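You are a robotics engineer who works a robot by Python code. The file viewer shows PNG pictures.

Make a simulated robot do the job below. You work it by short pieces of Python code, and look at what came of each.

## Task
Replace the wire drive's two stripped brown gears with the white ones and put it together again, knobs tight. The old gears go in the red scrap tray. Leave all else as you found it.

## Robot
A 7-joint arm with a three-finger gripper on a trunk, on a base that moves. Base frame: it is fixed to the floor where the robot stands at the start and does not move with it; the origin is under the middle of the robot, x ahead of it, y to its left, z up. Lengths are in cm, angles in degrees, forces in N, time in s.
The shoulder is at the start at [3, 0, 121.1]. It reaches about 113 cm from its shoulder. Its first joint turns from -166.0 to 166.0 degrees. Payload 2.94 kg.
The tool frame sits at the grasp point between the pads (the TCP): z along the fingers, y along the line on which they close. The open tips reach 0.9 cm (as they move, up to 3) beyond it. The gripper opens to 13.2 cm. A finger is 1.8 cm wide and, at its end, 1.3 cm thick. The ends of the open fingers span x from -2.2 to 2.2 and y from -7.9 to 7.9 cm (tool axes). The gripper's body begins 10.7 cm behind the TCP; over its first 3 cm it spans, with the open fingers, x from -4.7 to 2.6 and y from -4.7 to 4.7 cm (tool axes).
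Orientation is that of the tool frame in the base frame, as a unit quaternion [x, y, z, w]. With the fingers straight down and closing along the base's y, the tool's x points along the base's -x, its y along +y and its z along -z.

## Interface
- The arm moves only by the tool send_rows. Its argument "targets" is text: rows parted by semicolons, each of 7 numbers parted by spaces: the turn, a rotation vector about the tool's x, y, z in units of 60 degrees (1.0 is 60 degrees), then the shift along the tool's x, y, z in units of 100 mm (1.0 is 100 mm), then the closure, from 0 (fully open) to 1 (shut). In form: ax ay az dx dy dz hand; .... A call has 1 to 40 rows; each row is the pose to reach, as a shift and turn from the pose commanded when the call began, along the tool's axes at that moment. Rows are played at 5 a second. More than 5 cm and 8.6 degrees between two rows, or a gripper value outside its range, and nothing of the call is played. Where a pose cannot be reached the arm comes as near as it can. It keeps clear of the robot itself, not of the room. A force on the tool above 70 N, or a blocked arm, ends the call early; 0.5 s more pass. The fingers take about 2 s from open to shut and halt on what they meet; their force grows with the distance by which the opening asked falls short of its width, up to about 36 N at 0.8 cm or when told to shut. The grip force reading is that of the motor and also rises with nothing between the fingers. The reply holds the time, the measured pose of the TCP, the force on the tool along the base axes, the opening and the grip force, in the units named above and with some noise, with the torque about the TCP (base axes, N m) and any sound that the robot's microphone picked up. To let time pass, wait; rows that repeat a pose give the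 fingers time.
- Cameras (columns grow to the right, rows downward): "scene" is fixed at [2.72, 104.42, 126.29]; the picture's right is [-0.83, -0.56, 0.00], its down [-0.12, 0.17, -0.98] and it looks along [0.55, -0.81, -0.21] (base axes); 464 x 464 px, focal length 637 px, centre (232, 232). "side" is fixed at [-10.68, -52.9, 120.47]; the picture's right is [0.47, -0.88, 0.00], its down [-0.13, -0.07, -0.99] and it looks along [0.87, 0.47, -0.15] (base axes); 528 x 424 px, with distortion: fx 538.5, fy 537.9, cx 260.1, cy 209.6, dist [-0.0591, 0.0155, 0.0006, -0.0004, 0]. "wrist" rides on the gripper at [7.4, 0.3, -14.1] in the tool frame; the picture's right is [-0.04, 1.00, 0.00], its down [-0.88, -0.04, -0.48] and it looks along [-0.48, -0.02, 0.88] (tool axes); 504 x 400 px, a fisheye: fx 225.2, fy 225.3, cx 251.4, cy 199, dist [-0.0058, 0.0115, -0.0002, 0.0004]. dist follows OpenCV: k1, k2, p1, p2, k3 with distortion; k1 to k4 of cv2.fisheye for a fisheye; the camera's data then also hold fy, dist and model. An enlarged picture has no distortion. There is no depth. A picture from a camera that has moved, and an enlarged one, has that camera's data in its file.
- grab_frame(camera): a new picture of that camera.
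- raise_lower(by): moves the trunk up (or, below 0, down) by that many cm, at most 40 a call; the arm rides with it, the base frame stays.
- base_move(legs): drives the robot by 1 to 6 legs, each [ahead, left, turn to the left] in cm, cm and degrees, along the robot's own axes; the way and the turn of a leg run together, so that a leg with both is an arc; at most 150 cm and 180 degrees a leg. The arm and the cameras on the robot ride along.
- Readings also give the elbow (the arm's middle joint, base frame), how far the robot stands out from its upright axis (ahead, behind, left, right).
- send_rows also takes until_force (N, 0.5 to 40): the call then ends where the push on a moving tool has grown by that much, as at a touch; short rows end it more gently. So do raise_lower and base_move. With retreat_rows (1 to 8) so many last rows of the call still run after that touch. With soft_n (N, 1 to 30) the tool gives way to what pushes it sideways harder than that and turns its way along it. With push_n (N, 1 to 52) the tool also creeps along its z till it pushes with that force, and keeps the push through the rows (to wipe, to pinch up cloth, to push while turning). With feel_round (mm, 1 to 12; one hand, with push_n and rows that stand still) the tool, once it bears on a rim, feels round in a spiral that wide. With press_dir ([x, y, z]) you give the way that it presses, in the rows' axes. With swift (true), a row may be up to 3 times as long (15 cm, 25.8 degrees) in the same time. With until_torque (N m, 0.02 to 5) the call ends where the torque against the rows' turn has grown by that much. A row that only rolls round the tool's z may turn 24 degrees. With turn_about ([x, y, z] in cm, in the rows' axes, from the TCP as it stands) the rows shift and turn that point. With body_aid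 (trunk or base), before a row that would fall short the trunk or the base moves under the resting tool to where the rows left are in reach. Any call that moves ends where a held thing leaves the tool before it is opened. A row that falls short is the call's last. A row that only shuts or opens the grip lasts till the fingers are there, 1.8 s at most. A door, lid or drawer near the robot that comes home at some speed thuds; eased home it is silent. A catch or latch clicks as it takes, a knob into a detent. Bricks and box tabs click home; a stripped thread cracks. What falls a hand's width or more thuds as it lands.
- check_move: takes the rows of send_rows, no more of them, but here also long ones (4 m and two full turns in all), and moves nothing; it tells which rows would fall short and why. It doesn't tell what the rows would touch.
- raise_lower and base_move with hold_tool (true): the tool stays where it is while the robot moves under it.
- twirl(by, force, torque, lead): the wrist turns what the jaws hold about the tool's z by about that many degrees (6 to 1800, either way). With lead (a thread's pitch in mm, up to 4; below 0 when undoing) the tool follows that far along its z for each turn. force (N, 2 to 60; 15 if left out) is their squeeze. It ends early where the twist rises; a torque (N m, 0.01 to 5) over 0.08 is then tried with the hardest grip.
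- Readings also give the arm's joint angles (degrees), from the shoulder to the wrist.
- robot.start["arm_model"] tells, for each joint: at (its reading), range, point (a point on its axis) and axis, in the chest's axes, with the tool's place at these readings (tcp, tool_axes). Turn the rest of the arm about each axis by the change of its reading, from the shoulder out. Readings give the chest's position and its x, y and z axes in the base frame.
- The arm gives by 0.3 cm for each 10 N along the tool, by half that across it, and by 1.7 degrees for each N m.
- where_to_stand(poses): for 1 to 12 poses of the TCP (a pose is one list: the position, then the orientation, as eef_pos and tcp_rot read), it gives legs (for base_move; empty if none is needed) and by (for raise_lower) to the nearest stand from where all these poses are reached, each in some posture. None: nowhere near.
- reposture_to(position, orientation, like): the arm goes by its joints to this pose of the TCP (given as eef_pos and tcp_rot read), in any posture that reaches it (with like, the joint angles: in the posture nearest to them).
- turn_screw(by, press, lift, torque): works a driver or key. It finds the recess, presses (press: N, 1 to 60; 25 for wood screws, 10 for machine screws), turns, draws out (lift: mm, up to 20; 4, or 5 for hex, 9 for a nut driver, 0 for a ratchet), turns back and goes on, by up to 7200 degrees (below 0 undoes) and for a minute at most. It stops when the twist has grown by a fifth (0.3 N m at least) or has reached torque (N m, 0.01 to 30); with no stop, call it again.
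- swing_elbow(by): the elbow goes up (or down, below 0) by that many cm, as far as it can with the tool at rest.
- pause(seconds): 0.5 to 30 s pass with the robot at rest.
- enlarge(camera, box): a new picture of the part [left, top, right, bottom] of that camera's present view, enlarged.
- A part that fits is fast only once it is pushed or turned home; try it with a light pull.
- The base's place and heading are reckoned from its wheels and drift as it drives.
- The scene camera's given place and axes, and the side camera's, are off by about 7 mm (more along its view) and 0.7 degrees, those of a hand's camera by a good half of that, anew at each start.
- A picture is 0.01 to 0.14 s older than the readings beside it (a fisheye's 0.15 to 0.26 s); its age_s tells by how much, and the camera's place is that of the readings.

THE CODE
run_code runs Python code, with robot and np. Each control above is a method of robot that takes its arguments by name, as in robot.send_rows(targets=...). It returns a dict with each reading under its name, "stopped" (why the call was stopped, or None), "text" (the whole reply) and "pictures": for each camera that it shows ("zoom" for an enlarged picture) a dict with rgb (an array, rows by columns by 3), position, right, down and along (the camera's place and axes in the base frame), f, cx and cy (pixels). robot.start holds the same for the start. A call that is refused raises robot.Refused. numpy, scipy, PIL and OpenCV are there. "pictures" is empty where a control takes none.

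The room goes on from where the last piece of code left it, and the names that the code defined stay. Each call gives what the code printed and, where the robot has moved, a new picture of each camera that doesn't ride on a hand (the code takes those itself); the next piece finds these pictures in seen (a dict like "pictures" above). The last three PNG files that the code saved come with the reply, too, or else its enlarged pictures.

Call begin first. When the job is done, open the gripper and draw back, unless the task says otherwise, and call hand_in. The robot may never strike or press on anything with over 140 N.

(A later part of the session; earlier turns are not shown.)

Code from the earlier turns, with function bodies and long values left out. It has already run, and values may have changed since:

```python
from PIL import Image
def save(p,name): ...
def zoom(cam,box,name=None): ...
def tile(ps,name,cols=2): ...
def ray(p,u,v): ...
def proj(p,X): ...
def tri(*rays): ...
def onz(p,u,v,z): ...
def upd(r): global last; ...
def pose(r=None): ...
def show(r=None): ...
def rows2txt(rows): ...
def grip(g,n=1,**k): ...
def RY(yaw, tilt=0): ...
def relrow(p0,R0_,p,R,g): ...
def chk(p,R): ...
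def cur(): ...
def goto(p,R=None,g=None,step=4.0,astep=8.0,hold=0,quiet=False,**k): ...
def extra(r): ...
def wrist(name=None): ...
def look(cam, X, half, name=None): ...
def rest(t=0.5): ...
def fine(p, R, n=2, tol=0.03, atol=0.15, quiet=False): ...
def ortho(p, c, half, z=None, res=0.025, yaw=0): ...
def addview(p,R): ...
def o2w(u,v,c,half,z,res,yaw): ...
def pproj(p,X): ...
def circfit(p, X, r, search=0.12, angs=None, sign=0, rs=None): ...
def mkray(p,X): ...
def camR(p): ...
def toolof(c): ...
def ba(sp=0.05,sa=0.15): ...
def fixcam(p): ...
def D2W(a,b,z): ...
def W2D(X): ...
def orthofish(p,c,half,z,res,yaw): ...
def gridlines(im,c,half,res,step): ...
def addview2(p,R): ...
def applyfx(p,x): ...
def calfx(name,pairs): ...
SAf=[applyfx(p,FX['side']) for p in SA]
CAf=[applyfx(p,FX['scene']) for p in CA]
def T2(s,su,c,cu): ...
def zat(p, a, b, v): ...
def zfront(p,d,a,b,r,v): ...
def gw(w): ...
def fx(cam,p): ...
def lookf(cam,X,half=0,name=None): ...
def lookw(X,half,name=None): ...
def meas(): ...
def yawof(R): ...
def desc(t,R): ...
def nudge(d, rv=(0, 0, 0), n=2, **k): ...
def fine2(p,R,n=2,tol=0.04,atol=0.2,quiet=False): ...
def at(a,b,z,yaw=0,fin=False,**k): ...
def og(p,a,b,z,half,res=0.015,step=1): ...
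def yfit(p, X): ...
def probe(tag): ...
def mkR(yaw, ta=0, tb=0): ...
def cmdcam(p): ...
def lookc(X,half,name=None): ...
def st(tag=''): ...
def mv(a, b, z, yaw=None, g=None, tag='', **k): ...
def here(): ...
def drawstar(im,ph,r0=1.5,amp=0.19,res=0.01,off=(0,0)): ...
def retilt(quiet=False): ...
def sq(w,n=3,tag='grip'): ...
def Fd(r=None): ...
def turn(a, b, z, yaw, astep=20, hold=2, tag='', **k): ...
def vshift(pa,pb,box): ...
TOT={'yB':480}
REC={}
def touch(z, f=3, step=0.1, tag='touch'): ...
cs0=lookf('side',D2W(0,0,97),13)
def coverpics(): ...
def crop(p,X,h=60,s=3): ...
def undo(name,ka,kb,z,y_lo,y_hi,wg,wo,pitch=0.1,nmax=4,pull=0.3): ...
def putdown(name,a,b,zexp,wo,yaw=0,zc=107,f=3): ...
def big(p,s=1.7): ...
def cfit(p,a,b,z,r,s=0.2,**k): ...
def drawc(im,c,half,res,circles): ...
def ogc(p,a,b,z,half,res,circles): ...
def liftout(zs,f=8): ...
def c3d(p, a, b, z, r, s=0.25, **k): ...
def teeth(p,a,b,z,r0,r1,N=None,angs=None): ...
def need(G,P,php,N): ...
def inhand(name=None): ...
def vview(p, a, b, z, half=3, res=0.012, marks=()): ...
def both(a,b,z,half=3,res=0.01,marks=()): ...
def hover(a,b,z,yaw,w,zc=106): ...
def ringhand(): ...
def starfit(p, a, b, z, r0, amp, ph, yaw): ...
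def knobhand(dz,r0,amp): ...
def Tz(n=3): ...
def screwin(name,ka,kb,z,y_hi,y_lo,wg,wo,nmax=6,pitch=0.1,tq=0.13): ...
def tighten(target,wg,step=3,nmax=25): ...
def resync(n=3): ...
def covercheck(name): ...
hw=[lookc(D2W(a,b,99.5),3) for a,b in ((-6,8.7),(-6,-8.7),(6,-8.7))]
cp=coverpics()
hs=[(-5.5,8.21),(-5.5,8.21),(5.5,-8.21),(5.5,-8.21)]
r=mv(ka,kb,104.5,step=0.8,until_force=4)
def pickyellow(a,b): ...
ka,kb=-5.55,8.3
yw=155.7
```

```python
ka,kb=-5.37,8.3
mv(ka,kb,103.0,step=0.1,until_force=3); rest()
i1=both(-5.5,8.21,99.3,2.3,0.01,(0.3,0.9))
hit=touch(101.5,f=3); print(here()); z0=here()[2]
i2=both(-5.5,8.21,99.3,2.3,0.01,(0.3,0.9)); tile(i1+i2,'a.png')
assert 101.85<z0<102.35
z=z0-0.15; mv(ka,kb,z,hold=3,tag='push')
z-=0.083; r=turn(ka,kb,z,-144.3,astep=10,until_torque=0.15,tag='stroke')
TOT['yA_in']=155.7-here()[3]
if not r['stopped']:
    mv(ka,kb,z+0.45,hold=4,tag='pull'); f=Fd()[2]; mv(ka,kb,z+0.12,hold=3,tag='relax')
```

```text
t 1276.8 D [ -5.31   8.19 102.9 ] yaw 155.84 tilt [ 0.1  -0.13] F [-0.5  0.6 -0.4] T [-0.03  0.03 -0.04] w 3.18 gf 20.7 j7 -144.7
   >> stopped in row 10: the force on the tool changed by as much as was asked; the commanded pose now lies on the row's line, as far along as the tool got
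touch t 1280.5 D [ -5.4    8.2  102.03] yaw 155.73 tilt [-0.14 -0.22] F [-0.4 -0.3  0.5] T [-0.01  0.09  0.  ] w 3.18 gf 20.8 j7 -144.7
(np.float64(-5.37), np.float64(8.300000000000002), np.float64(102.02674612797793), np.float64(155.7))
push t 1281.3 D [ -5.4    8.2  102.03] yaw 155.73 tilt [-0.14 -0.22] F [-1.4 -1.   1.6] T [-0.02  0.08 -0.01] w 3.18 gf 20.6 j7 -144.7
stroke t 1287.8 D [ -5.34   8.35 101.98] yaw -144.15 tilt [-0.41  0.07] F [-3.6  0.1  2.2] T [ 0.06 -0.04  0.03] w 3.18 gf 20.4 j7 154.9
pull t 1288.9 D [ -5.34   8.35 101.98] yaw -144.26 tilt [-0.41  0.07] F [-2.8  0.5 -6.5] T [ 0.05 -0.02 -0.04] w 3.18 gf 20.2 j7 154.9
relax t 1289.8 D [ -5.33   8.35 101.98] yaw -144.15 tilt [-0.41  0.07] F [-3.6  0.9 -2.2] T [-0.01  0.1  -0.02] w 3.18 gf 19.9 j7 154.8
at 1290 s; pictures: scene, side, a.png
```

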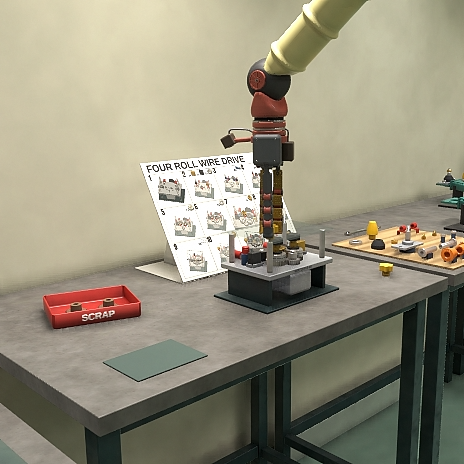

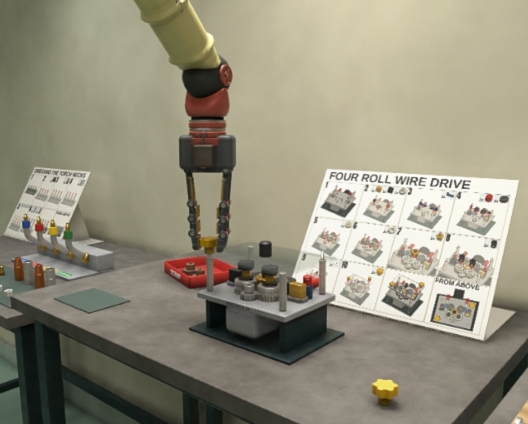

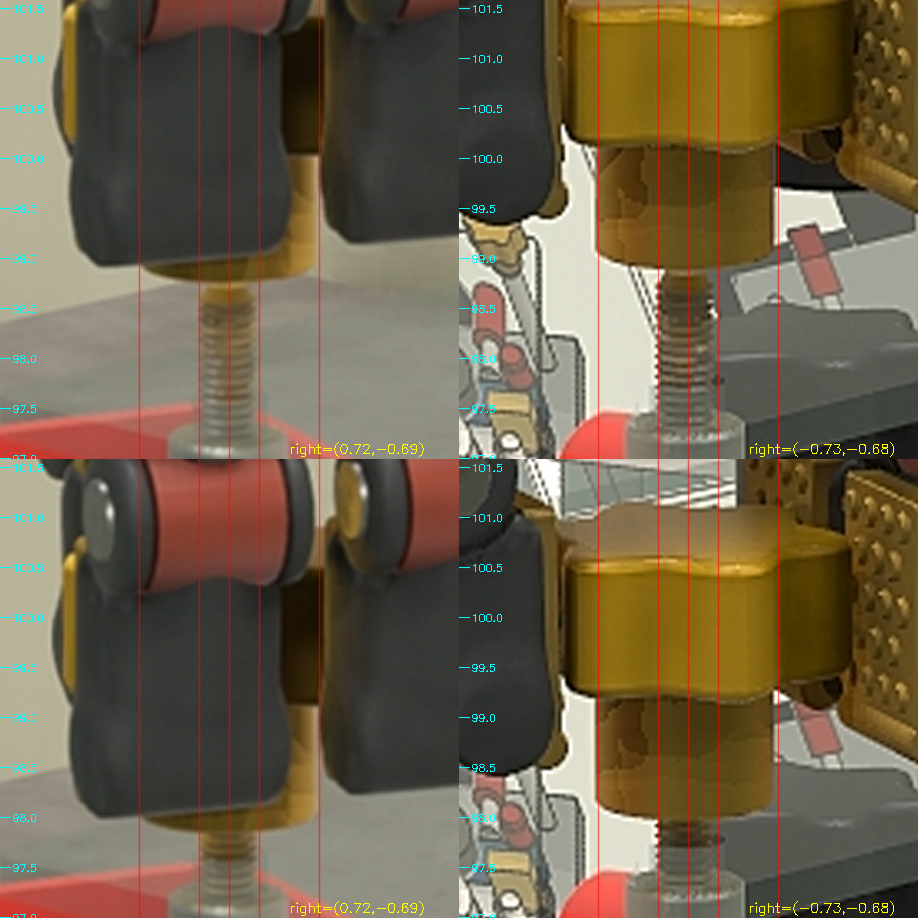

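```python
def finish_yellow(name,ka,kb,z):
    done,z=screwin(name,ka,kb,z,155.7,-144.3,2.6,4.2,nmax=3)
    if done is None: return
    if not done:
        done,z=screwin(name,ka,kb,z,155.7,-54.3,2.6,4.2,nmax=1)
        if done is None: return
    print('turned so far',TOT[name])
    return tighten(0.3,2.3,step=2.5,nmax=30)
ka,kb=-5.44,8.31
print(finish_yellow('yA_in',ka,kb,101.88))
tile(both(-5.5,8.21,99.3,2.3,0.01,(0.3,0.9))+[lookc(D2W(ka,kb,100.4),3.5)],'a.png',3)
```

```text
open t 1292.2 D [ -5.38   8.33 101.99] yaw -144.15 tilt [-0.41  0.07] F [0.3 0.2 0.1] T [ 0.01 -0.04  0.01] w 4.24 gf 0.1 j7 154.9
back t 1296.5 D [ -5.28   8.24 101.93] yaw 155.84 tilt [-0.04 -0.34] F [-0.2 -0.1 -0.2] T [ 0.01 -0.05  0.04] w 4.24 gf 0.1 j7 -144.7
grip t 1298.3 D [ -5.29   8.29 101.97] yaw 155.73 tilt [-0.24 -0.09] F [1.3 1.3 1.9] T [0.02 0.   0.  ] w 3.17 gf 20.5 j7 -144.8
stroke t 1306.4 D [ -5.35   8.27 101.87] yaw -144.37 tilt [-0.31 -0.14] F [-2.7  1.4  1.8] T [0.07 0.01 0.  ] w 3.17 gf 19.4 j7 155.3
open t 1307.8 D [ -5.33   8.27 101.85] yaw -143.90 tilt [-0.31 -0.14] F [0.2 0.  0. ] T [-0.    0.02  0.  ] w 4.23 gf 0.0 j7 155.0
back t 1312.3 D [ -5.15   8.28 101.71] yaw 155.95 tilt [-0.13 -0.1 ] F [ 0.   0.1 -0.1] T [-0.    0.05  0.03] w 4.23 gf 0.0 j7 -145.0
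grip t 1314.2 D [ -5.17   8.28 101.74] yaw 155.95 tilt [-0.14 -0.22] F [1.7 0.9 0.1] T [ 0.04 -0.03 -0.02] w 3.14 gf 20.3 j7 -145.0
stroke t 1322.4 D [ -5.34   8.31 101.73] yaw -144.26 tilt [-0.15  0.06] F [-0.1  0.6  0. ] T [ 0.03 -0.03  0.03] w 3.14 gf 20.9 j7 155.1
open t 1323.7 D [ -5.43   8.27 101.8 ] yaw -144.26 tilt [-0.26  0.01] F [-0.1  0.2 -0.3] T [-0.03  0.    0.01] w 4.25 gf 0.0 j7 155.2
back t 1328.2 D [ -5.4    8.22 101.81] yaw 156.09 tilt [-0.02 -0.23] F [-0.2 -0.1  0. ] T [ 0.02 -0.01 -0.03] w 4.25 gf 0.0 j7 -144.9
grip t 1330.1 D [ -5.2    8.15 101.83] yaw 156.09 tilt [-0.15 -0.33] F [1.7 1.  0. ] T [-0.01 -0.    0.05] w 3.16 gf 20.4 j7 -144.9
stroke t 1338.4 D [ -5.39   8.24 101.56] yaw -144.26 tilt [-0.15  0.06] F [0.3 1.  0. ] T [ 0.01 -0.01 -0.04] w 3.16 gf 20.6 j7 155.2
open t 1339.8 D [ -5.43   8.27 101.61] yaw -144.26 tilt [-0.26  0.01] F [ 0.1  0.1 -0.1] T [-0.01  0.05 -0.01] w 4.27 gf 0.1 j7 155.2
back t 1344.0 D [ -5.28   8.29 101.67] yaw 155.95 tilt [-0.15 -0.33] F [0.1 0.2 0.2] T [ 0.02 -0.03  0.02] w 4.27 gf 0.1 j7 -144.8
grip t 1346.1 D [ -5.32   8.26 101.7 ] yaw 155.98 tilt [ 0.11 -0.01] F [-1.5 -0.7  2.1] T [ 0.03 -0.03  0.06] w 3.13 gf 19.8 j7 -145.1
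stroke t 1352.0 D [ -5.44   8.16 101.73] yaw -54.54 tilt [-0.28  0.23] F [-3.6 -0.1  2.3] T [-0.   -0.03  0.01] w 3.13 gf 20.2 j7 65.0
turned so far 1410.0
grip t 1353.3 D [ -5.44   8.16 101.73] yaw -54.29 tilt [-0.21  0.08] F [-4.   0.4  2.6] T [ 0.04 -0.05 -0.03] w 3.13 gf 34.9 j7 64.8
cmd -56.8 meas -56.9 Tz 0.010 w 3.13 F [-3.6  0.1  2.1]
cmd -59.3 meas -59.1 Tz 0.023 w 3.13 F [-3.7 -0.   2.8]
cmd -61.8 meas -61.8 Tz 0.050 w 3.13 F [-3.8  0.2  2.8]
cmd -64.3 meas -64.0 Tz -0.043 w 3.13 F [-2.1 -1.2  1.5]
cmd -66.8 meas -66.4 Tz 0.033 w 3.13 F [-1.6 -1.5  2.2]
cmd -69.3 meas -68.9 Tz 0.027 w 3.13 F [-1.9 -1.6  2. ]
cmd -71.8 meas -71.6 Tz 0.060 w 3.13 F [-4.1  0.4  2.7]
cmd -74.3 meas -74.0 Tz 0.057 w 3.13 F [-3.5  0.4  2.5]
cmd -76.8 meas -76.4 Tz 0.053 w 3.13 F [-4.1  0.3  2.4]
cmd -79.3 meas -78.8 Tz 0.050 w 3.13 F [-3.5  0.6  2.4]
cmd -81.8 meas -81.6 Tz 0.047 w 3.13 F [-3.4  0.4  2.4]
cmd -84.3 meas -84.0 Tz 0.033 w 3.13 F [-4.   0.2  2.7]
cmd -86.8 meas -86.4 Tz 0.053 w 3.13 F [-4.   0.2  2.5]
cmd -89.3 meas -88.9 Tz 0.050 w 3.13 F [-3.5  0.1  1.9]
cmd -91.8 meas -91.4 Tz 0.077 w 3.13 F [-3.5  0.   2.4]
cmd -94.3 meas -93.9 Tz 0.060 w 3.13 F [-4.   0.4  2.4]
cmd -96.8 meas -96.6 Tz 0.070 w 3.13 F [-3.4  0.1  2.6]
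cmd -99.3 meas -98.9 Tz 0.050 w 3.13 F [-4.1 -0.   2.7]
cmd -101.8 meas -101.6 Tz 0.067 w 3.13 F [-4.1  0.2  2.5]
cmd -104.3 meas -104.0 Tz 0.067 w 3.13 F [-3.7  0.3  2.6]
cmd -106.8 meas -106.5 Tz 0.073 w 3.13 F [-3.7  0.2  2.4]
cmd -109.3 meas -108.9 Tz 0.060 w 3.13 F [-2.2  2.   1.9]
cmd -111.8 meas -111.5 Tz 0.067 w 3.13 F [1.7 1.4 2.2]
cmd -114.3 meas -114.0 Tz 0.057 w 3.13 F [-3.2  1.2  2.9]
cmd -116.8 meas -116.5 Tz 0.093 w 3.13 F [-1.3  3.7  2.2]
cmd -119.3 meas -118.8 Tz 0.080 w 3.13 F [2.  1.1 1.9]
cmd -121.8 meas -121.6 Tz 0.100 w 3.13 F [-2.6  1.3  0.4]
cmd -124.3 meas -123.9 Tz 0.073 w 3.13 F [-2.7  1.4  0.5]
cmd -126.8 meas -126.6 Tz 0.107 w 3.13 F [-2.9  1.2  0.1]
cmd -129.3 meas -128.8 Tz 0.083 w 3.13 F [-3.3  1.1  1.8]
False
at 1420 s; pictures: scene, side, a.png
```

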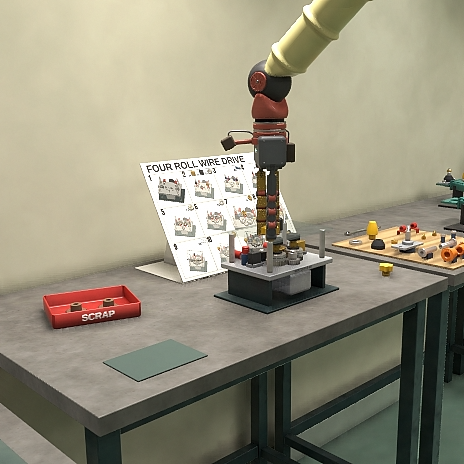

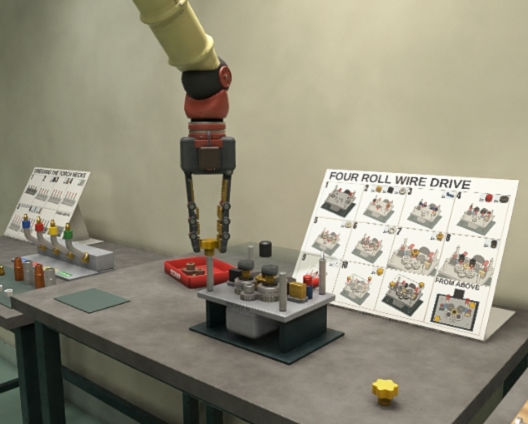

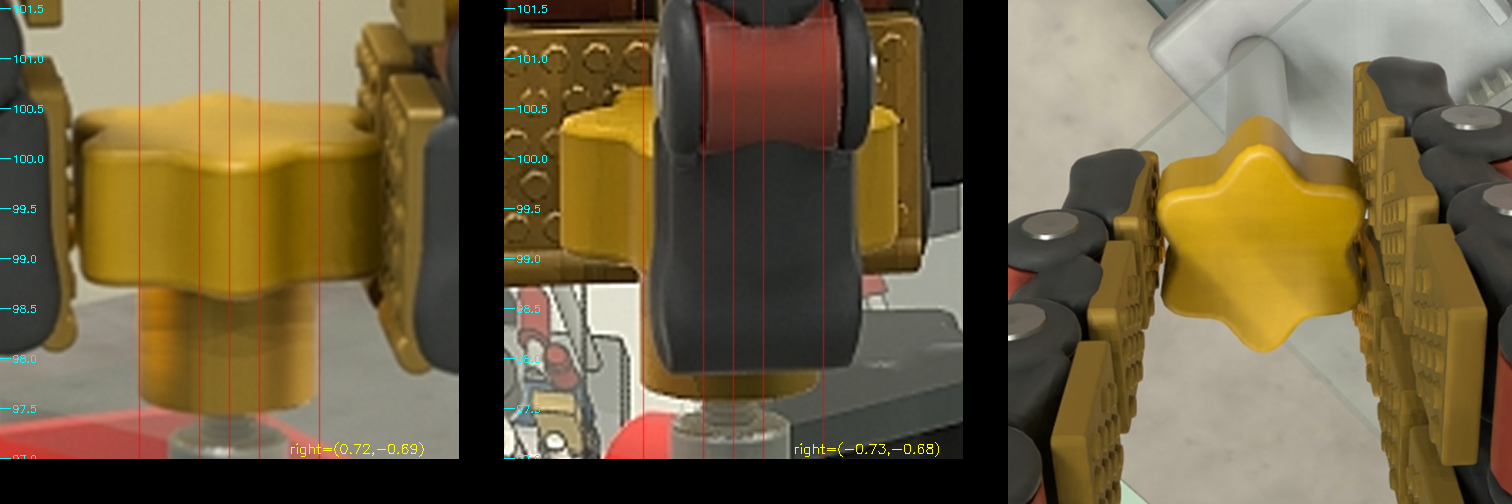

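```python
a,b,z,y=here(); mv(a-0.03,b,z,hold=2)
print(tighten(0.3,2.3,step=2.5,nmax=12))
tile(both(-5.5,8.21,99.3,2.3,0.01,(0.3,0.9))+[lookc(D2W(ka,kb,100.4),3.5)],'a.png',3)
```

```text
t 1420.6 D [ -5.4    8.22 101.72] yaw -128.79 tilt [-0.32  0.07] F [-0.6  1.5  2.2] T [-0.01 -0.    0.06] w 3.13 gf 34.8 j7 139.7
grip t 1421.5 D [ -5.41   8.22 101.72] yaw -128.79 tilt [-0.32  0.07] F [1.3 1.2 2.3] T [0.03 0.02 0.07] w 3.13 gf 34.5 j7 139.7
cmd -131.8 meas -131.6 Tz 0.103 w 3.13 F [-1.4 -1.2  2.1]
cmd -134.3 meas -134.0 Tz 0.100 w 3.13 F [-1.   3.1  0.4]
cmd -136.8 meas -136.2 Tz 0.093 w 3.13 F [-1.5  3.   1.5]
cmd -139.3 meas -138.8 Tz 0.080 w 3.13 F [-1.8  3.3  1.6]
cmd -141.8 meas -141.6 Tz 0.077 w 3.13 F [1.7 1.  2.6]
cmd -144.3 meas -143.8 Tz 0.097 w 3.13 F [2.5 1.3 1.8]
cmd -146.8 meas -146.5 Tz 0.103 w 3.13 F [1.9 1.4 1.7]
cmd -149.3 meas -148.8 Tz 0.083 w 3.13 F [2.1 0.9 1.7]
cmd -151.8 meas -151.5 Tz 0.113 w 3.13 F [2.  1.1 2. ]
cmd -154.3 meas -153.8 Tz 0.107 w 3.13 F [1.7 0.9 2. ]
cmd -156.8 meas -156.4 Tz 0.120 w 3.13 F [1.9 1.5 2. ]
wrist range
False
at 1446 s; pictures: scene, side, a.png
```

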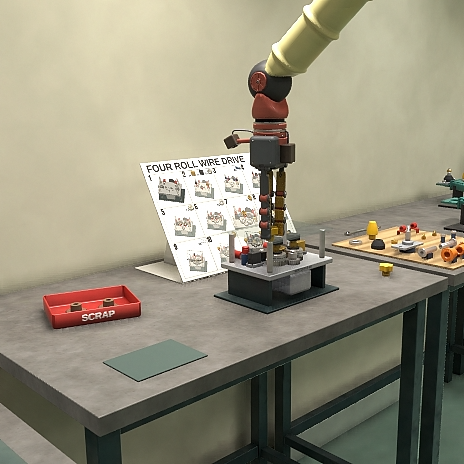

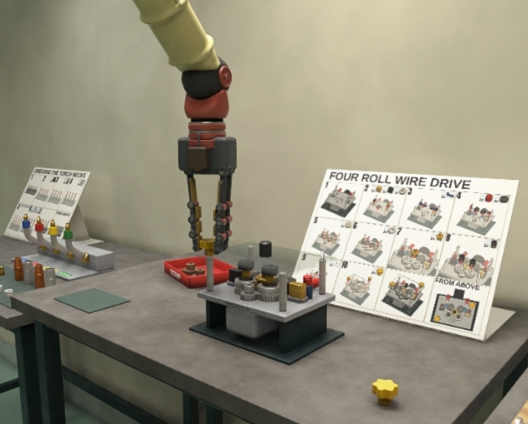

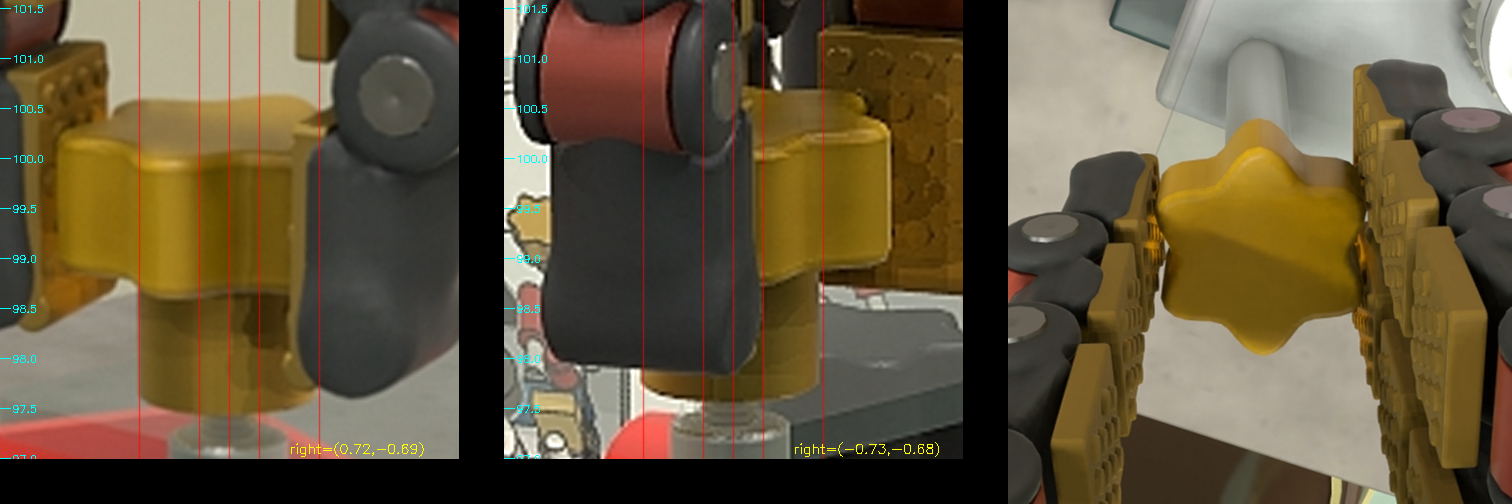

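```python
a,b,z,y=here(); print(a,b,z,y)
sq(4.2,1,'open'); turn(a,b,z,y+180,astep=16,until_torque=0.2,tag='back')
n1=both(-5.5,8.21,99.0,2.0,0.008,(0.9,))
tile([vview(SAf[0],-5.5,8.21,99.0,2.0,0.008,(0.9,)),n1[0],vview(CAf[0],-5.5,8.21,99.0,2.0,0.008,(0.9,)),n1[1]],'a.png')
print('Tz open',Tz(4))
print(tighten(0.19,2.3,step=2.5,nmax=24))
```

```text
-5.470000000000009 8.310000000000006 101.57166666666667 -156.80000000000004
open t 1447.2 D [ -5.47   8.19 101.66] yaw -156.55 tilt [-0.14  0.07] F [-0.  -0.3  0.1] T [0.01 0.02 0.  ] w 4.2 gf 0.1 j7 167.4
back t 1450.3 D [ -5.47   8.13 101.6 ] yaw 23.34 tilt [-0.44 -0.14] F [ 0.2 -0.  -0.2] T [-0.03  0.    0.02] w 4.2 gf 0.1 j7 -12.4
Tz open 0.003
grip t 1454.3 D [ -5.37   8.14 101.67] yaw 23.11 tilt [-0.11 -0.03] F [ 2.2 -2.   0.1] T [-0.1  -0.01 -0.04] w 3.16 gf 34.1 j7 -12.2
cmd 20.7 meas 21.0 Tz 0.107 w 3.16 F [ 3.3 -1.1  1.1]
cmd 18.2 meas 18.7 Tz 0.103 w 3.16 F [ 4.3 -0.8 -0. ]
cmd 15.7 meas 16.0 Tz 0.123 w 3.16 F [ 4.1 -0.6  0.6]
cmd 13.2 meas 13.7 Tz 0.093 w 3.16 F [ 3.9 -0.8  0.2]
cmd 10.7 meas 10.9 Tz 0.127 w 3.16 F [ 4.1 -0.8 -0.1]
cmd 8.2 meas 8.6 Tz 0.113 w 3.16 F [ 3.8 -0.9 -0.3]
cmd 5.7 meas 6.2 Tz 0.103 w 3.16 F [-1.5 -1.   2. ]
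cmd 3.2 meas 3.4 Tz 0.127 w 3.16 F [-1.9 -1.2 -0.2]
cmd 0.7 meas 0.9 Tz 0.123 w 3.16 F [-2.2 -1.5  0.9]
cmd -1.8 meas -1.4 Tz 0.123 w 3.16 F [-1.8 -1.4 -0.2]
cmd -4.3 meas -4.0 Tz 0.133 w 3.16 F [ 0.4 -2.3  0.2]
cmd -6.8 meas -6.4 Tz 0.130 w 3.16 F [ 0.9 -2.5  0.3]
cmd -9.3 meas -8.8 Tz 0.130 w 3.16 F [ 0.9 -3.2  0. ]
cmd -11.8 meas -11.5 Tz 0.160 w 3.16 F [ 1.3 -2.8 -0.1]
cmd -14.3 meas -13.8 Tz 0.130 w 3.16 F [ 2.7 -1.1  0. ]
cmd -16.8 meas -16.2 Tz 0.113 w 3.16 F [ 1.  -3.1 -0.4]
cmd -19.3 meas -19.0 Tz 0.123 w 3.16 F [-2.2 -1.1 -0.2]
cmd -21.8 meas -21.3 Tz 0.123 w 3.16 F [-2.1 -1.5  0.1]
cmd -24.3 meas -23.7 Tz 0.147 w 3.16 F [-2.6 -1.5  0.9]
cmd -26.8 meas -26.5 Tz 0.113 w 3.16 F [-1.2 -2.8  0.1]
cmd -29.3 meas -28.9 Tz 0.130 w 3.16 F [-3.2 -1.7  0.6]
cmd -31.8 meas -31.1 Tz 0.167 w 3.16 F [-1.7 -1.8 -0.2]
cmd -34.3 meas -34.1 Tz 0.153 w 3.16 F [-0.  -2.7  0.2]
cmd -36.8 meas -36.2 Tz 0.120 w 3.16 F [-2.1 -1.4 -0.5]
False
at 1507 s; pictures: scene, side, a.png
```

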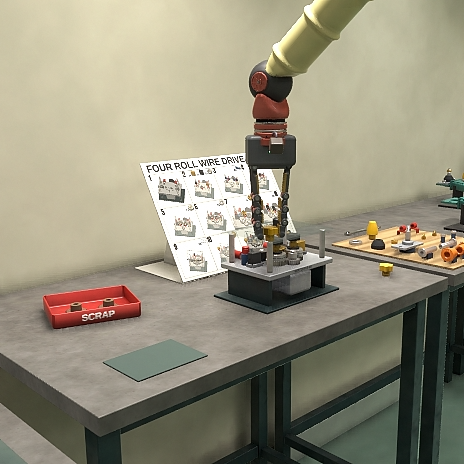

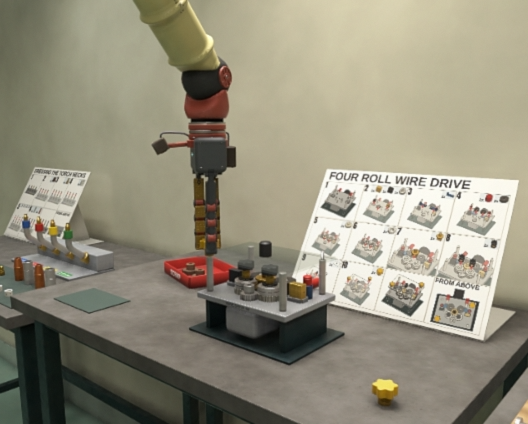

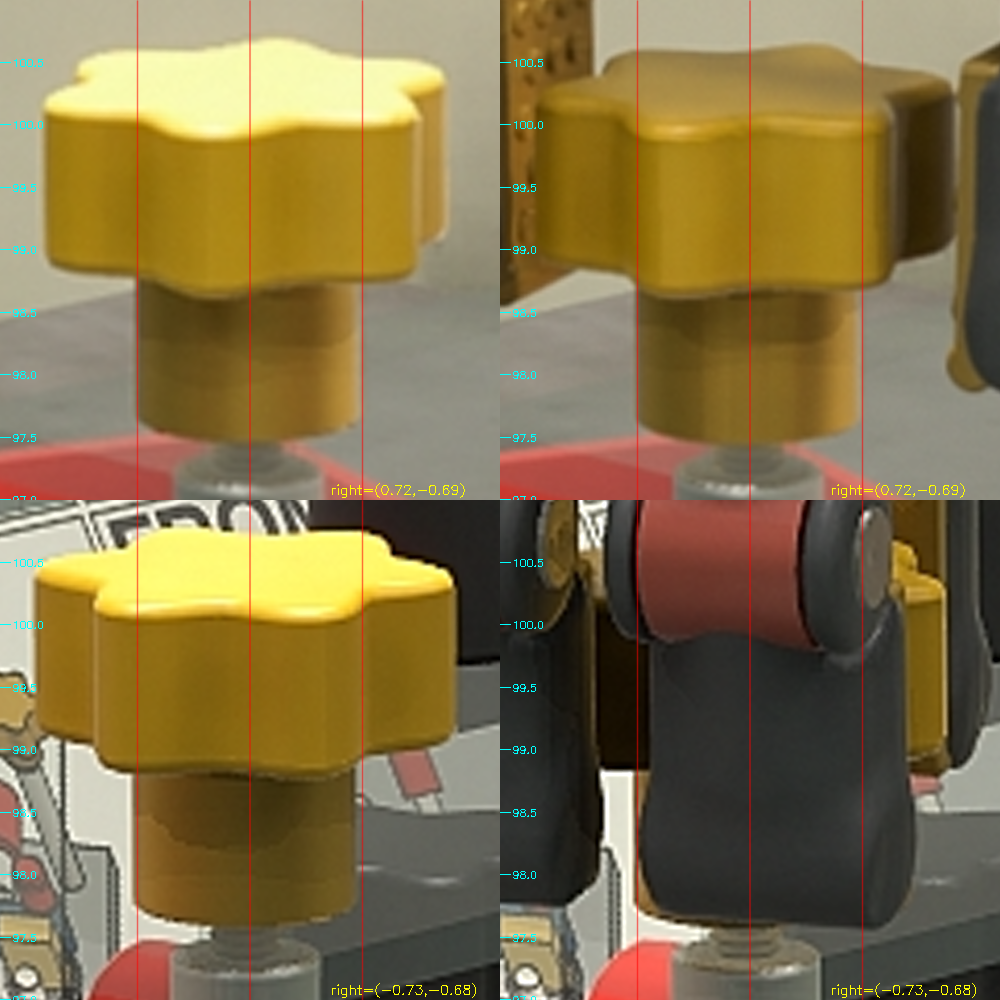

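```python
print(tighten(0.24,2.3,step=3,nmax=39))
n1=both(-5.5,8.21,99.0,2.0,0.008,(0.9,))
tile([vview(SAf[0],-5.5,8.21,99.0,2.0,0.008,(0.9,)),n1[0],vview(CAf[0],-5.5,8.21,99.0,2.0,0.008,(0.9,)),n1[1]],'a.png')
```

```text
grip t 1508.0 D [ -5.42   8.24 101.64] yaw -36.21 tilt [0.14 0.09] F [-2.2 -1.5 -0. ] T [ 0.07 -0.06  0.14] w 3.16 gf 35.0 j7 47.0
cmd -39.8 meas -39.3 Tz 0.157 w 3.16 F [-2.1 -1.3  0.2]
cmd -42.8 meas -42.4 Tz 0.170 w 3.16 F [-2.6 -1.4  0.2]
cmd -45.8 meas -45.3 Tz 0.153 w 3.16 F [-2.2 -1.   0.2]
cmd -48.8 meas -48.2 Tz 0.180 w 3.16 F [-2.3 -1.1 -0.2]
cmd -51.8 meas -51.3 Tz 0.157 w 3.16 F [-1.9 -1.2  0.2]
cmd -54.8 meas -54.4 Tz 0.200 w 3.16 F [-2.6 -1.4 -0.2]
cmd -57.8 meas -57.3 Tz 0.147 w 3.16 F [-2.5 -1.5 -0. ]
cmd -60.8 meas -60.3 Tz 0.183 w 3.16 F [-2.7 -1.2 -0.2]
cmd -63.8 meas -63.3 Tz 0.190 w 3.16 F [-2.  -1.4 -0. ]
cmd -66.8 meas -66.2 Tz 0.180 w 3.16 F [-2.  -1.3  0.2]
cmd -69.8 meas -69.6 Tz 0.203 w 3.16 F [-3.2 -1.3  1.3]
cmd -72.8 meas -72.5 Tz 0.210 w 3.16 F [-2.4 -1.5  1.1]
cmd -75.8 meas -75.2 Tz 0.187 w 3.16 F [-2.7 -1.5  1.4]
cmd -78.8 meas -78.6 Tz 0.227 w 3.16 F [-1.9 -0.7  0.2]
cmd -81.8 meas -81.3 Tz 0.220 w 3.16 F [-2.  -1.2  0. ]
cmd -84.8 meas -84.1 Tz 0.223 w 3.16 F [-1.7 -0.9 -0.1]
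cmd -87.8 meas -87.5 Tz 0.217 w 3.16 F [ 2.   1.7 -0.1]
cmd -90.8 meas -90.3 Tz 0.230 w 3.16 F [0.1 3.5 0. ]
cmd -93.8 meas -93.3 Tz 0.207 w 3.16 F [-0.1  3.7 -0.1]
cmd -96.8 meas -96.5 Tz 0.207 w 3.16 F [0.4 3.2 0.2]
cmd -99.8 meas -99.2 Tz 0.220 w 3.16 F [ 0.3  3.7 -0.2]
cmd -102.8 meas -102.3 Tz 0.223 w 3.16 F [-0.1  3.   0.2]
cmd -105.8 meas -105.4 Tz 0.253 w 3.16 F [-0.3  3.9  0.4]
True
at 1559 s; pictures: scene, side, a.png
```

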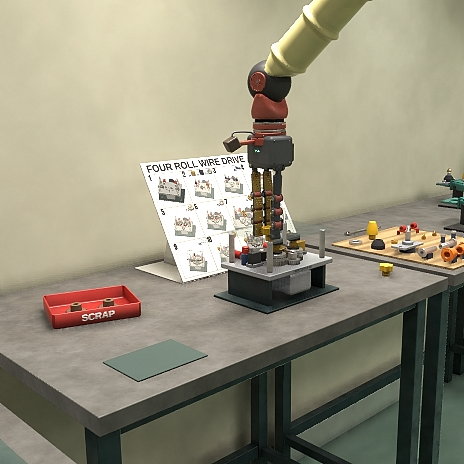

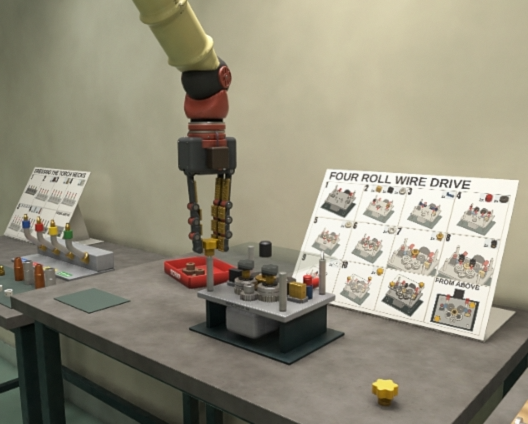

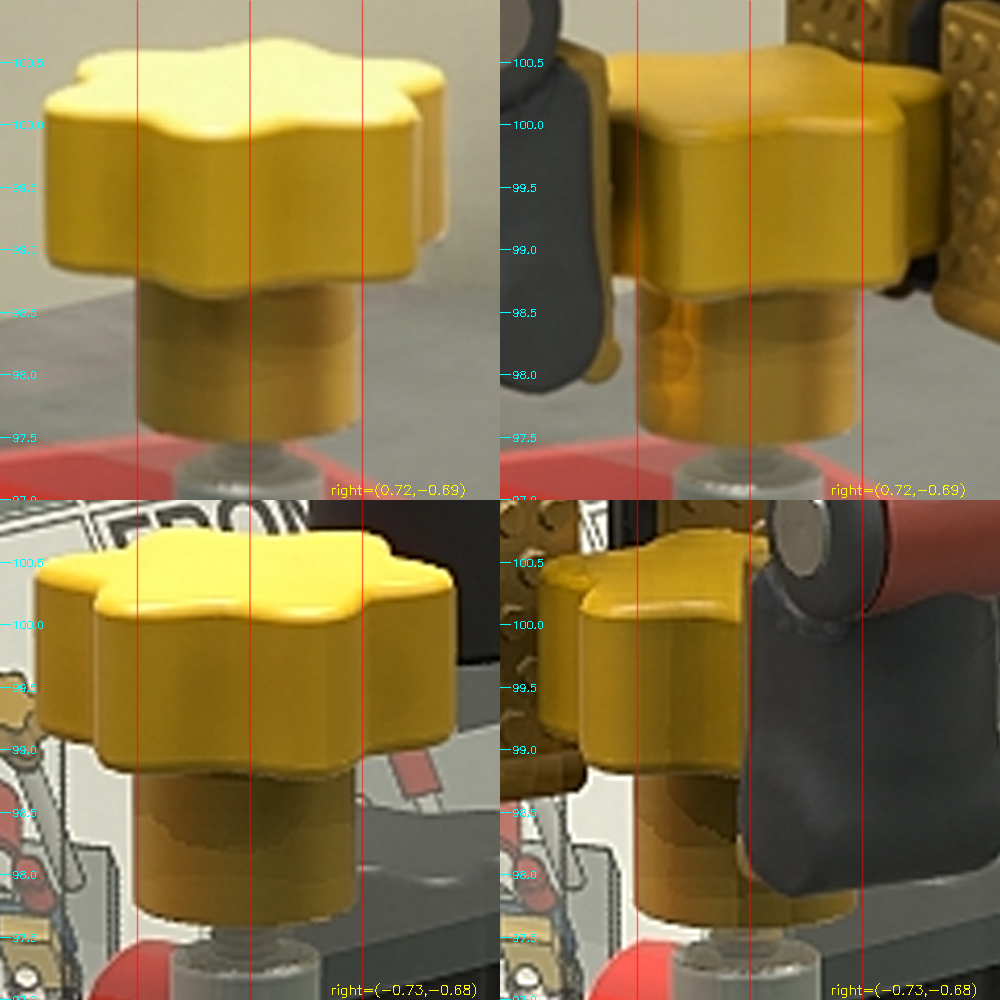

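```python
_rest=rest
def rest(t=0.5):
    r=_rest(t); extra(r); return r
print(tighten(0.31,2.3,step=3.2,nmax=13))
p=lookc(D2W(ka,kb,100.4),3.5)
sq(4.4,1,'open'); rest(1.0); a,b,z,y=here(); p2=lookc(D2W(a,b,100.4),3); print(y,starfit(p2,a,b,100.4,1.5,0.19,y,y))
r=mv(a,b,104.5,step=0.8,until_force=4); assert not r['stopped']
tile([p,p2,lookf('side',D2W(0,0,97),13)],'a.png',3)
```

```text
grip t 1559.8 D [ -5.29   8.29 101.74] yaw -105.54 tilt [0. 0.] F [-0.3  3.6  0.2] T [ 0.01 -0.07  0.19] w 3.16 gf 34.8 j7 116.2
cmd -109.0 meas -108.3 Tz 0.273 w 3.16 F [1.9 5.1 0.3]
cmd -112.2 meas -111.7 Tz 0.240 w 3.16 F [1.6 5.2 0.5]
cmd -115.4 meas -114.8 Tz 0.260 w 3.16 F [3.4 3.3 0. ]
cmd -118.6 meas -118.0 Tz 0.267 w 3.16 F [3.6 3.3 0.1]
cmd -121.8 meas -121.3 Tz 0.290 w 3.16 F [3.9 3.6 0.4]
cmd -125.0 meas -124.4 Tz 0.310 w 3.16 F [3.7 2.9 0. ]
True
open t 1575.4 D [ -5.29   8.25 101.73] yaw -124.37 tilt [-0.    0.41] F [0.  0.2 0.1] T [0.02 0.01 0.04] w 4.4 gf 0.0 j7 135.0
-125.00000000000001 (array([  -5.48,    8.27, -109.04]), 0.984375)
 t 1578.1 D [ -5.41   8.19 104.76] yaw -124.88 tilt [-0.13  0.19] F [0.1 0.3 0.8] T [-0.02  0.01 -0.02] w 4.4 gf 0.0 j7 135.6
at 1578 s; pictures: scene, side, a.png
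```

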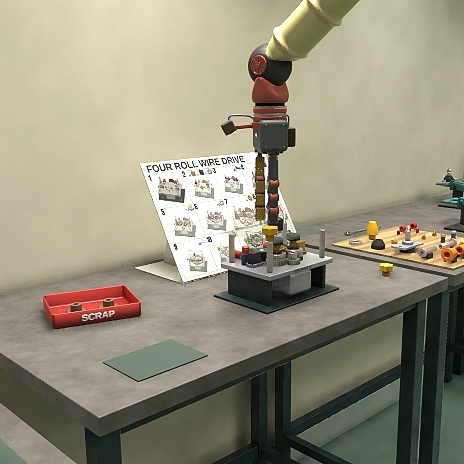

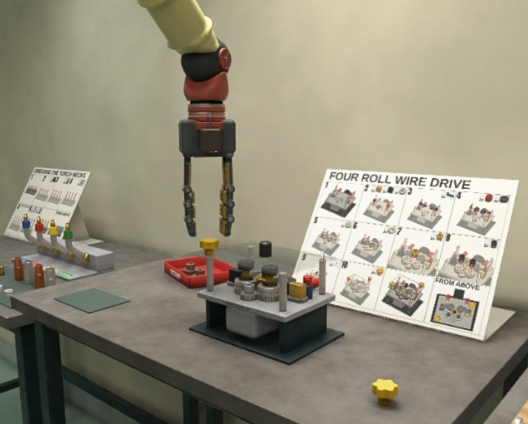

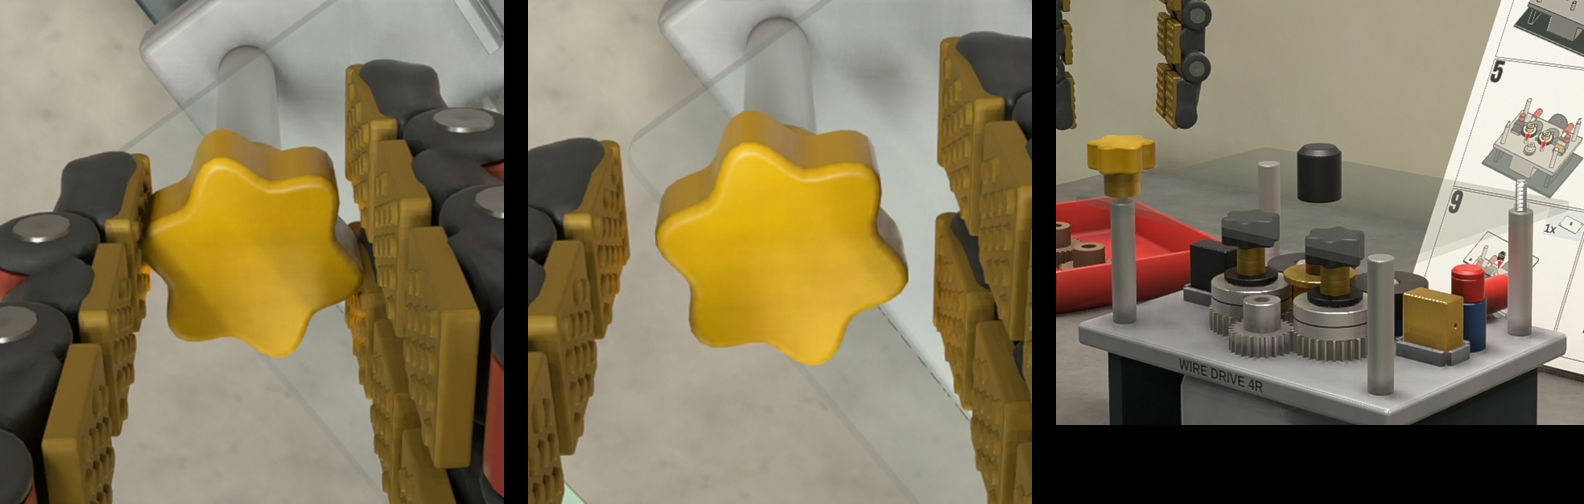

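```python
mv(a,b,108); turn(a,b,108,0)
pickyellow(-9.05,-27.8)
mv(0,-18,109,75)
ka,kb=5.5,-8.08; yw=155.7
mv(ka,kb,108,yw); mv(ka,kb,105); retilt(); mv(ka,kb,103.9,yw); mv(ka,kb,103.1,step=0.3,until_force=3); rest(); print(desc(*meas()))
tile(both(5.5,-8.21,99.6,2.8,0.008,(0.3,0.9)),'a.png')
```

```text
t 1579.4 D [ -5.67   8.27 108.18] yaw -124.98 tilt [-0.19 -0.13] F [ 0.7 -0.5 -0.6] T [ 0.02 -0.01 -0.01] w 4.4 gf 0.0 j7 136.0
 t 1582.1 D [ -5.45   8.24 108.06] yaw 0.03 tilt [-0.1  -0.13] F [-0.3 -0.1  0.2] T [ 0.01  0.01 -0.01] w 4.4 gf 0.1 j7 10.9
 t 1585.3 D [ -8.75 -27.95 108.11] yaw 0.27 tilt [-0.24  0.09] F [-0.3 -0.2 -0.1] T [ 0.02 -0.02 -0.02] w 4.58 gf 0.0 j7 -22.6
 t 1586.5 D [ -8.81 -27.94  93.08] yaw 0.27 tilt [-0.35  0.08] F [ 0.2  0.2 -0.5] T [-0.01 -0.01  0.  ] w 4.58 gf 0.0 j7 -22.6
 t 1587.1 D [ -8.73 -27.93  91.59] yaw 0.03 tilt [ 0.01 -0.11] F [0.1 0.2 0.6] T [-0.04 -0.01  0.02] w 4.58 gf 0.1 j7 -22.4
 t 1588.8 D [ -9.03 -27.92  90.33] yaw 0.03 tilt [ 0.01 -0.11] F [ 0.1 -0.7 -0.9] T [-0.02 -0.01 -0.01] w 4.58 gf 0.1 j7 -22.4
D [ -9.03 -27.84  90.43] yaw 0.05 tilt [ 0.1  -0.22] [ -8.91 -27.95   0.15] 0.828125
 t 1590.0 D [ -8.87 -28.2   90.08] yaw 0.03 tilt [ 0.01 -0.11] F [-0.  -0.3 -0.6] T [ 0.01 -0.01  0.03] w 4.58 gf 0.2 j7 -22.6
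 t 1593.8 D [ -8.79 -28.09  87.6 ] yaw 0.03 tilt [ 0.01 -0.11] F [-0.4 -0.1  0.3] T [-0.01 -0.    0.02] w 4.58 gf 0.0 j7 -22.5
grip t 1595.9 D [ -8.77 -28.1   87.61] yaw 0.03 tilt [-0.11 -0.01] F [-0.1 -0.  -0. ] T [-0.01 -0.    0.01] w 3.18 gf 19.5 j7 -22.6
 t 1596.9 D [ -8.75 -28.22  87.97] yaw 0.03 tilt [-0.11 -0.01] F [-0.3 -0.1 -0.3] T [ 0.01 -0.03  0.05] w 3.18 gf 20.6 j7 -22.6
 t 1599.1 D [ -8.89 -28.18  89.63] yaw 0.03 tilt [-0.11 -0.01] F [ 0.3  0.1 -0.3] T [-0.    0.02  0.02] w 3.18 gf 20.0 j7 -22.6
knob in hand [-0.12  0.04] 0.5 0.828125
 t 1601.0 D [ -8.85 -28.11 109.27] yaw 0.03 tilt [-0.11 -0.01] F [-1.   0.2  0.9] T [-0.03  0.03  0.  ] w 3.18 gf 19.4 j7 -22.6
 t 1603.5 D [  0.03 -18.06 109.14] yaw 75.38 tilt [ 0.16 -0.  ] F [-0.6 -0.   0.2] T [ 0.02  0.01 -0.01] w 3.18 gf 19.6 j7 -87.4
 t 1606.3 D [  5.53  -8.03 108.13] yaw 155.73 tilt [-0.01 -0.11] F [ 1.1  0.2 -0.1] T [ 0.   -0.01  0.01] w 3.18 gf 19.6 j7 -159.1
 t 1607.1 D [  5.44  -8.02 105.24] yaw 155.58 tilt [ 0.1  -0.13] F [-0.6 -0.   0. ] T [-0.01 -0.01 -0.01] w 3.18 gf 19.8 j7 -158.9
meas D [  5.3   -8.08 105.19] yaw 155.56 tilt [ 0.01 -0.05]
 t 1607.8 D [  5.52  -8.05 103.82] yaw 155.58 tilt [-0.01 -0.11] F [ 0.6 -0.3 -0.3] T [-0.04  0.03 -0.01] w 3.18 gf 20.0 j7 -159.0
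 t 1608.7 D [  5.61  -8.18 103.28] yaw 155.58 tilt [-0.01 -0.11] F [0.4 0.2 0. ] T [-0.02  0.01 -0.01] w 3.18 gf 19.6 j7 -159.0
D [  5.48  -8.12 103.19] yaw 155.55 tilt [0.03 0.03]
at 1609 s; pictures: scene, side, b.png, a.png
```

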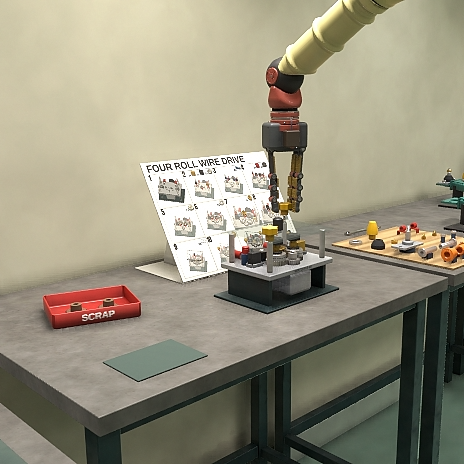

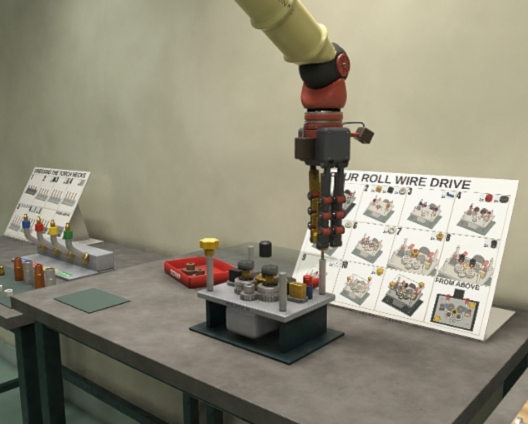

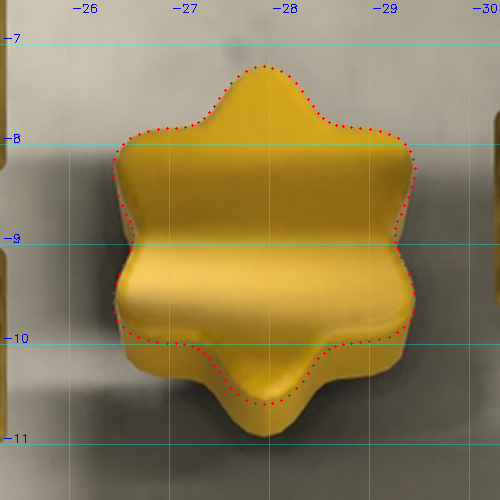

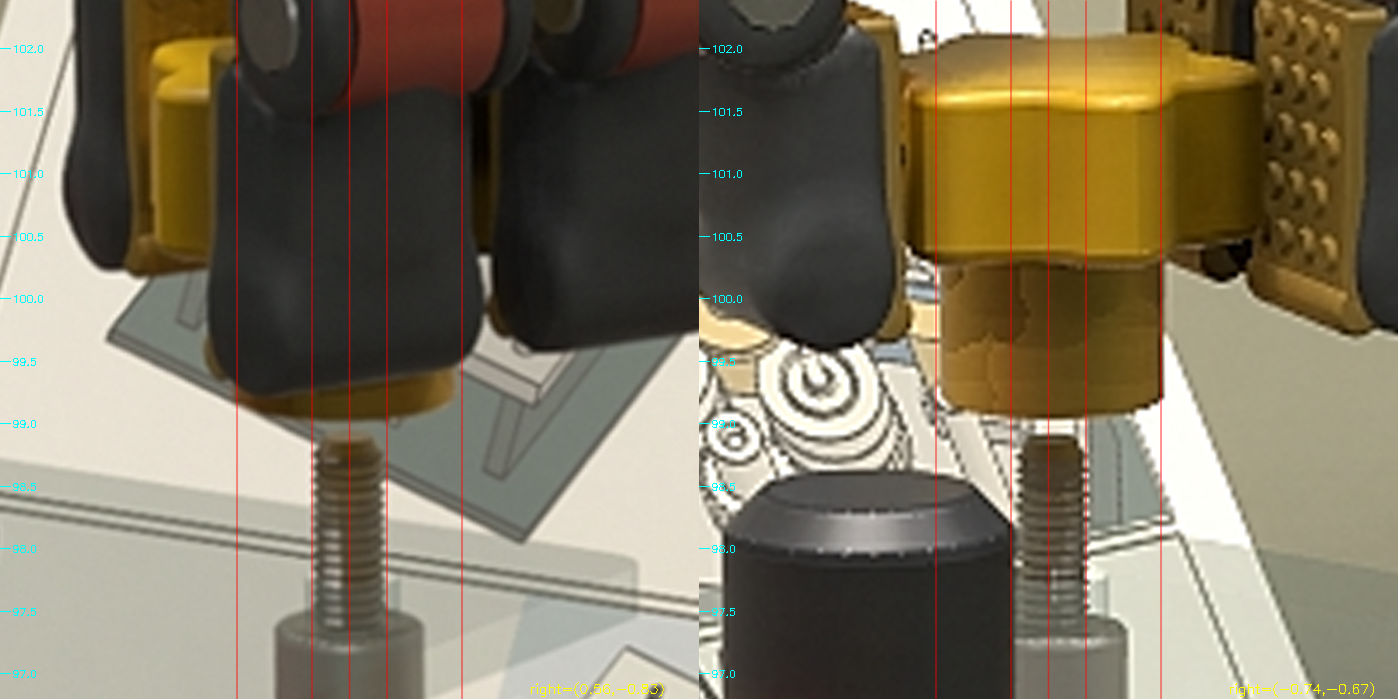

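```python
import inspect
print(here(), ka,kb, TOT)
```

```text
(np.float64(5.500000000000004), np.float64(-8.08), np.float64(103.1), np.float64(155.7)) 5.5 -8.08 {'yB': 1680.0, 'yA': 1680.0, 'kL': 1680, 'kR': 1680, 'kR_in': np.float64(1429.7449697838917), 'kL_in': np.float64(1430.3928807523903), 'yA_in': np.float64(1410.0)}
at 1609 s; pictures: none, as the robot has not moved
```

```python
ka,kb=5.53,-8.13
mv(ka,kb,103.0,step=0.1,until_force=3,tag='pre')
tile(both(5.5,-8.1,99.3,2.5,0.01),'a.png',2)
hit=touch(101.5,f=3); z0=here()[2]; print(hit,z0,Fd())
tile(both(5.5,-8.1,99.3,2.5,0.01),'b.png',2)
```

```text
pre t 1610.0 D [  5.63  -8.02 102.98] yaw 155.58 tilt [-0.01 -0.11] F [ 0.  -1.  -0.8] T [-0.01  0.01  0.  ] w 3.18 gf 19.8 j7 -159.0
   >> stopped in row 11: the force on the tool changed by as much as was asked; the commanded pose now lies on the row's line, as far along as the tool got
touch t 1613.3 D [  5.6   -8.25 102.2 ] yaw 155.58 tilt [-0.13 -0.1 ] F [-2.5 -0.5  0.2] T [ 0.05  0.01 -0.02] w 3.18 gf 20.0 j7 -159.0
True 102.24541219142156 [-2.47 -0.52  0.19]
at 1613 s; pictures: scene, side, a.png, b.png
```

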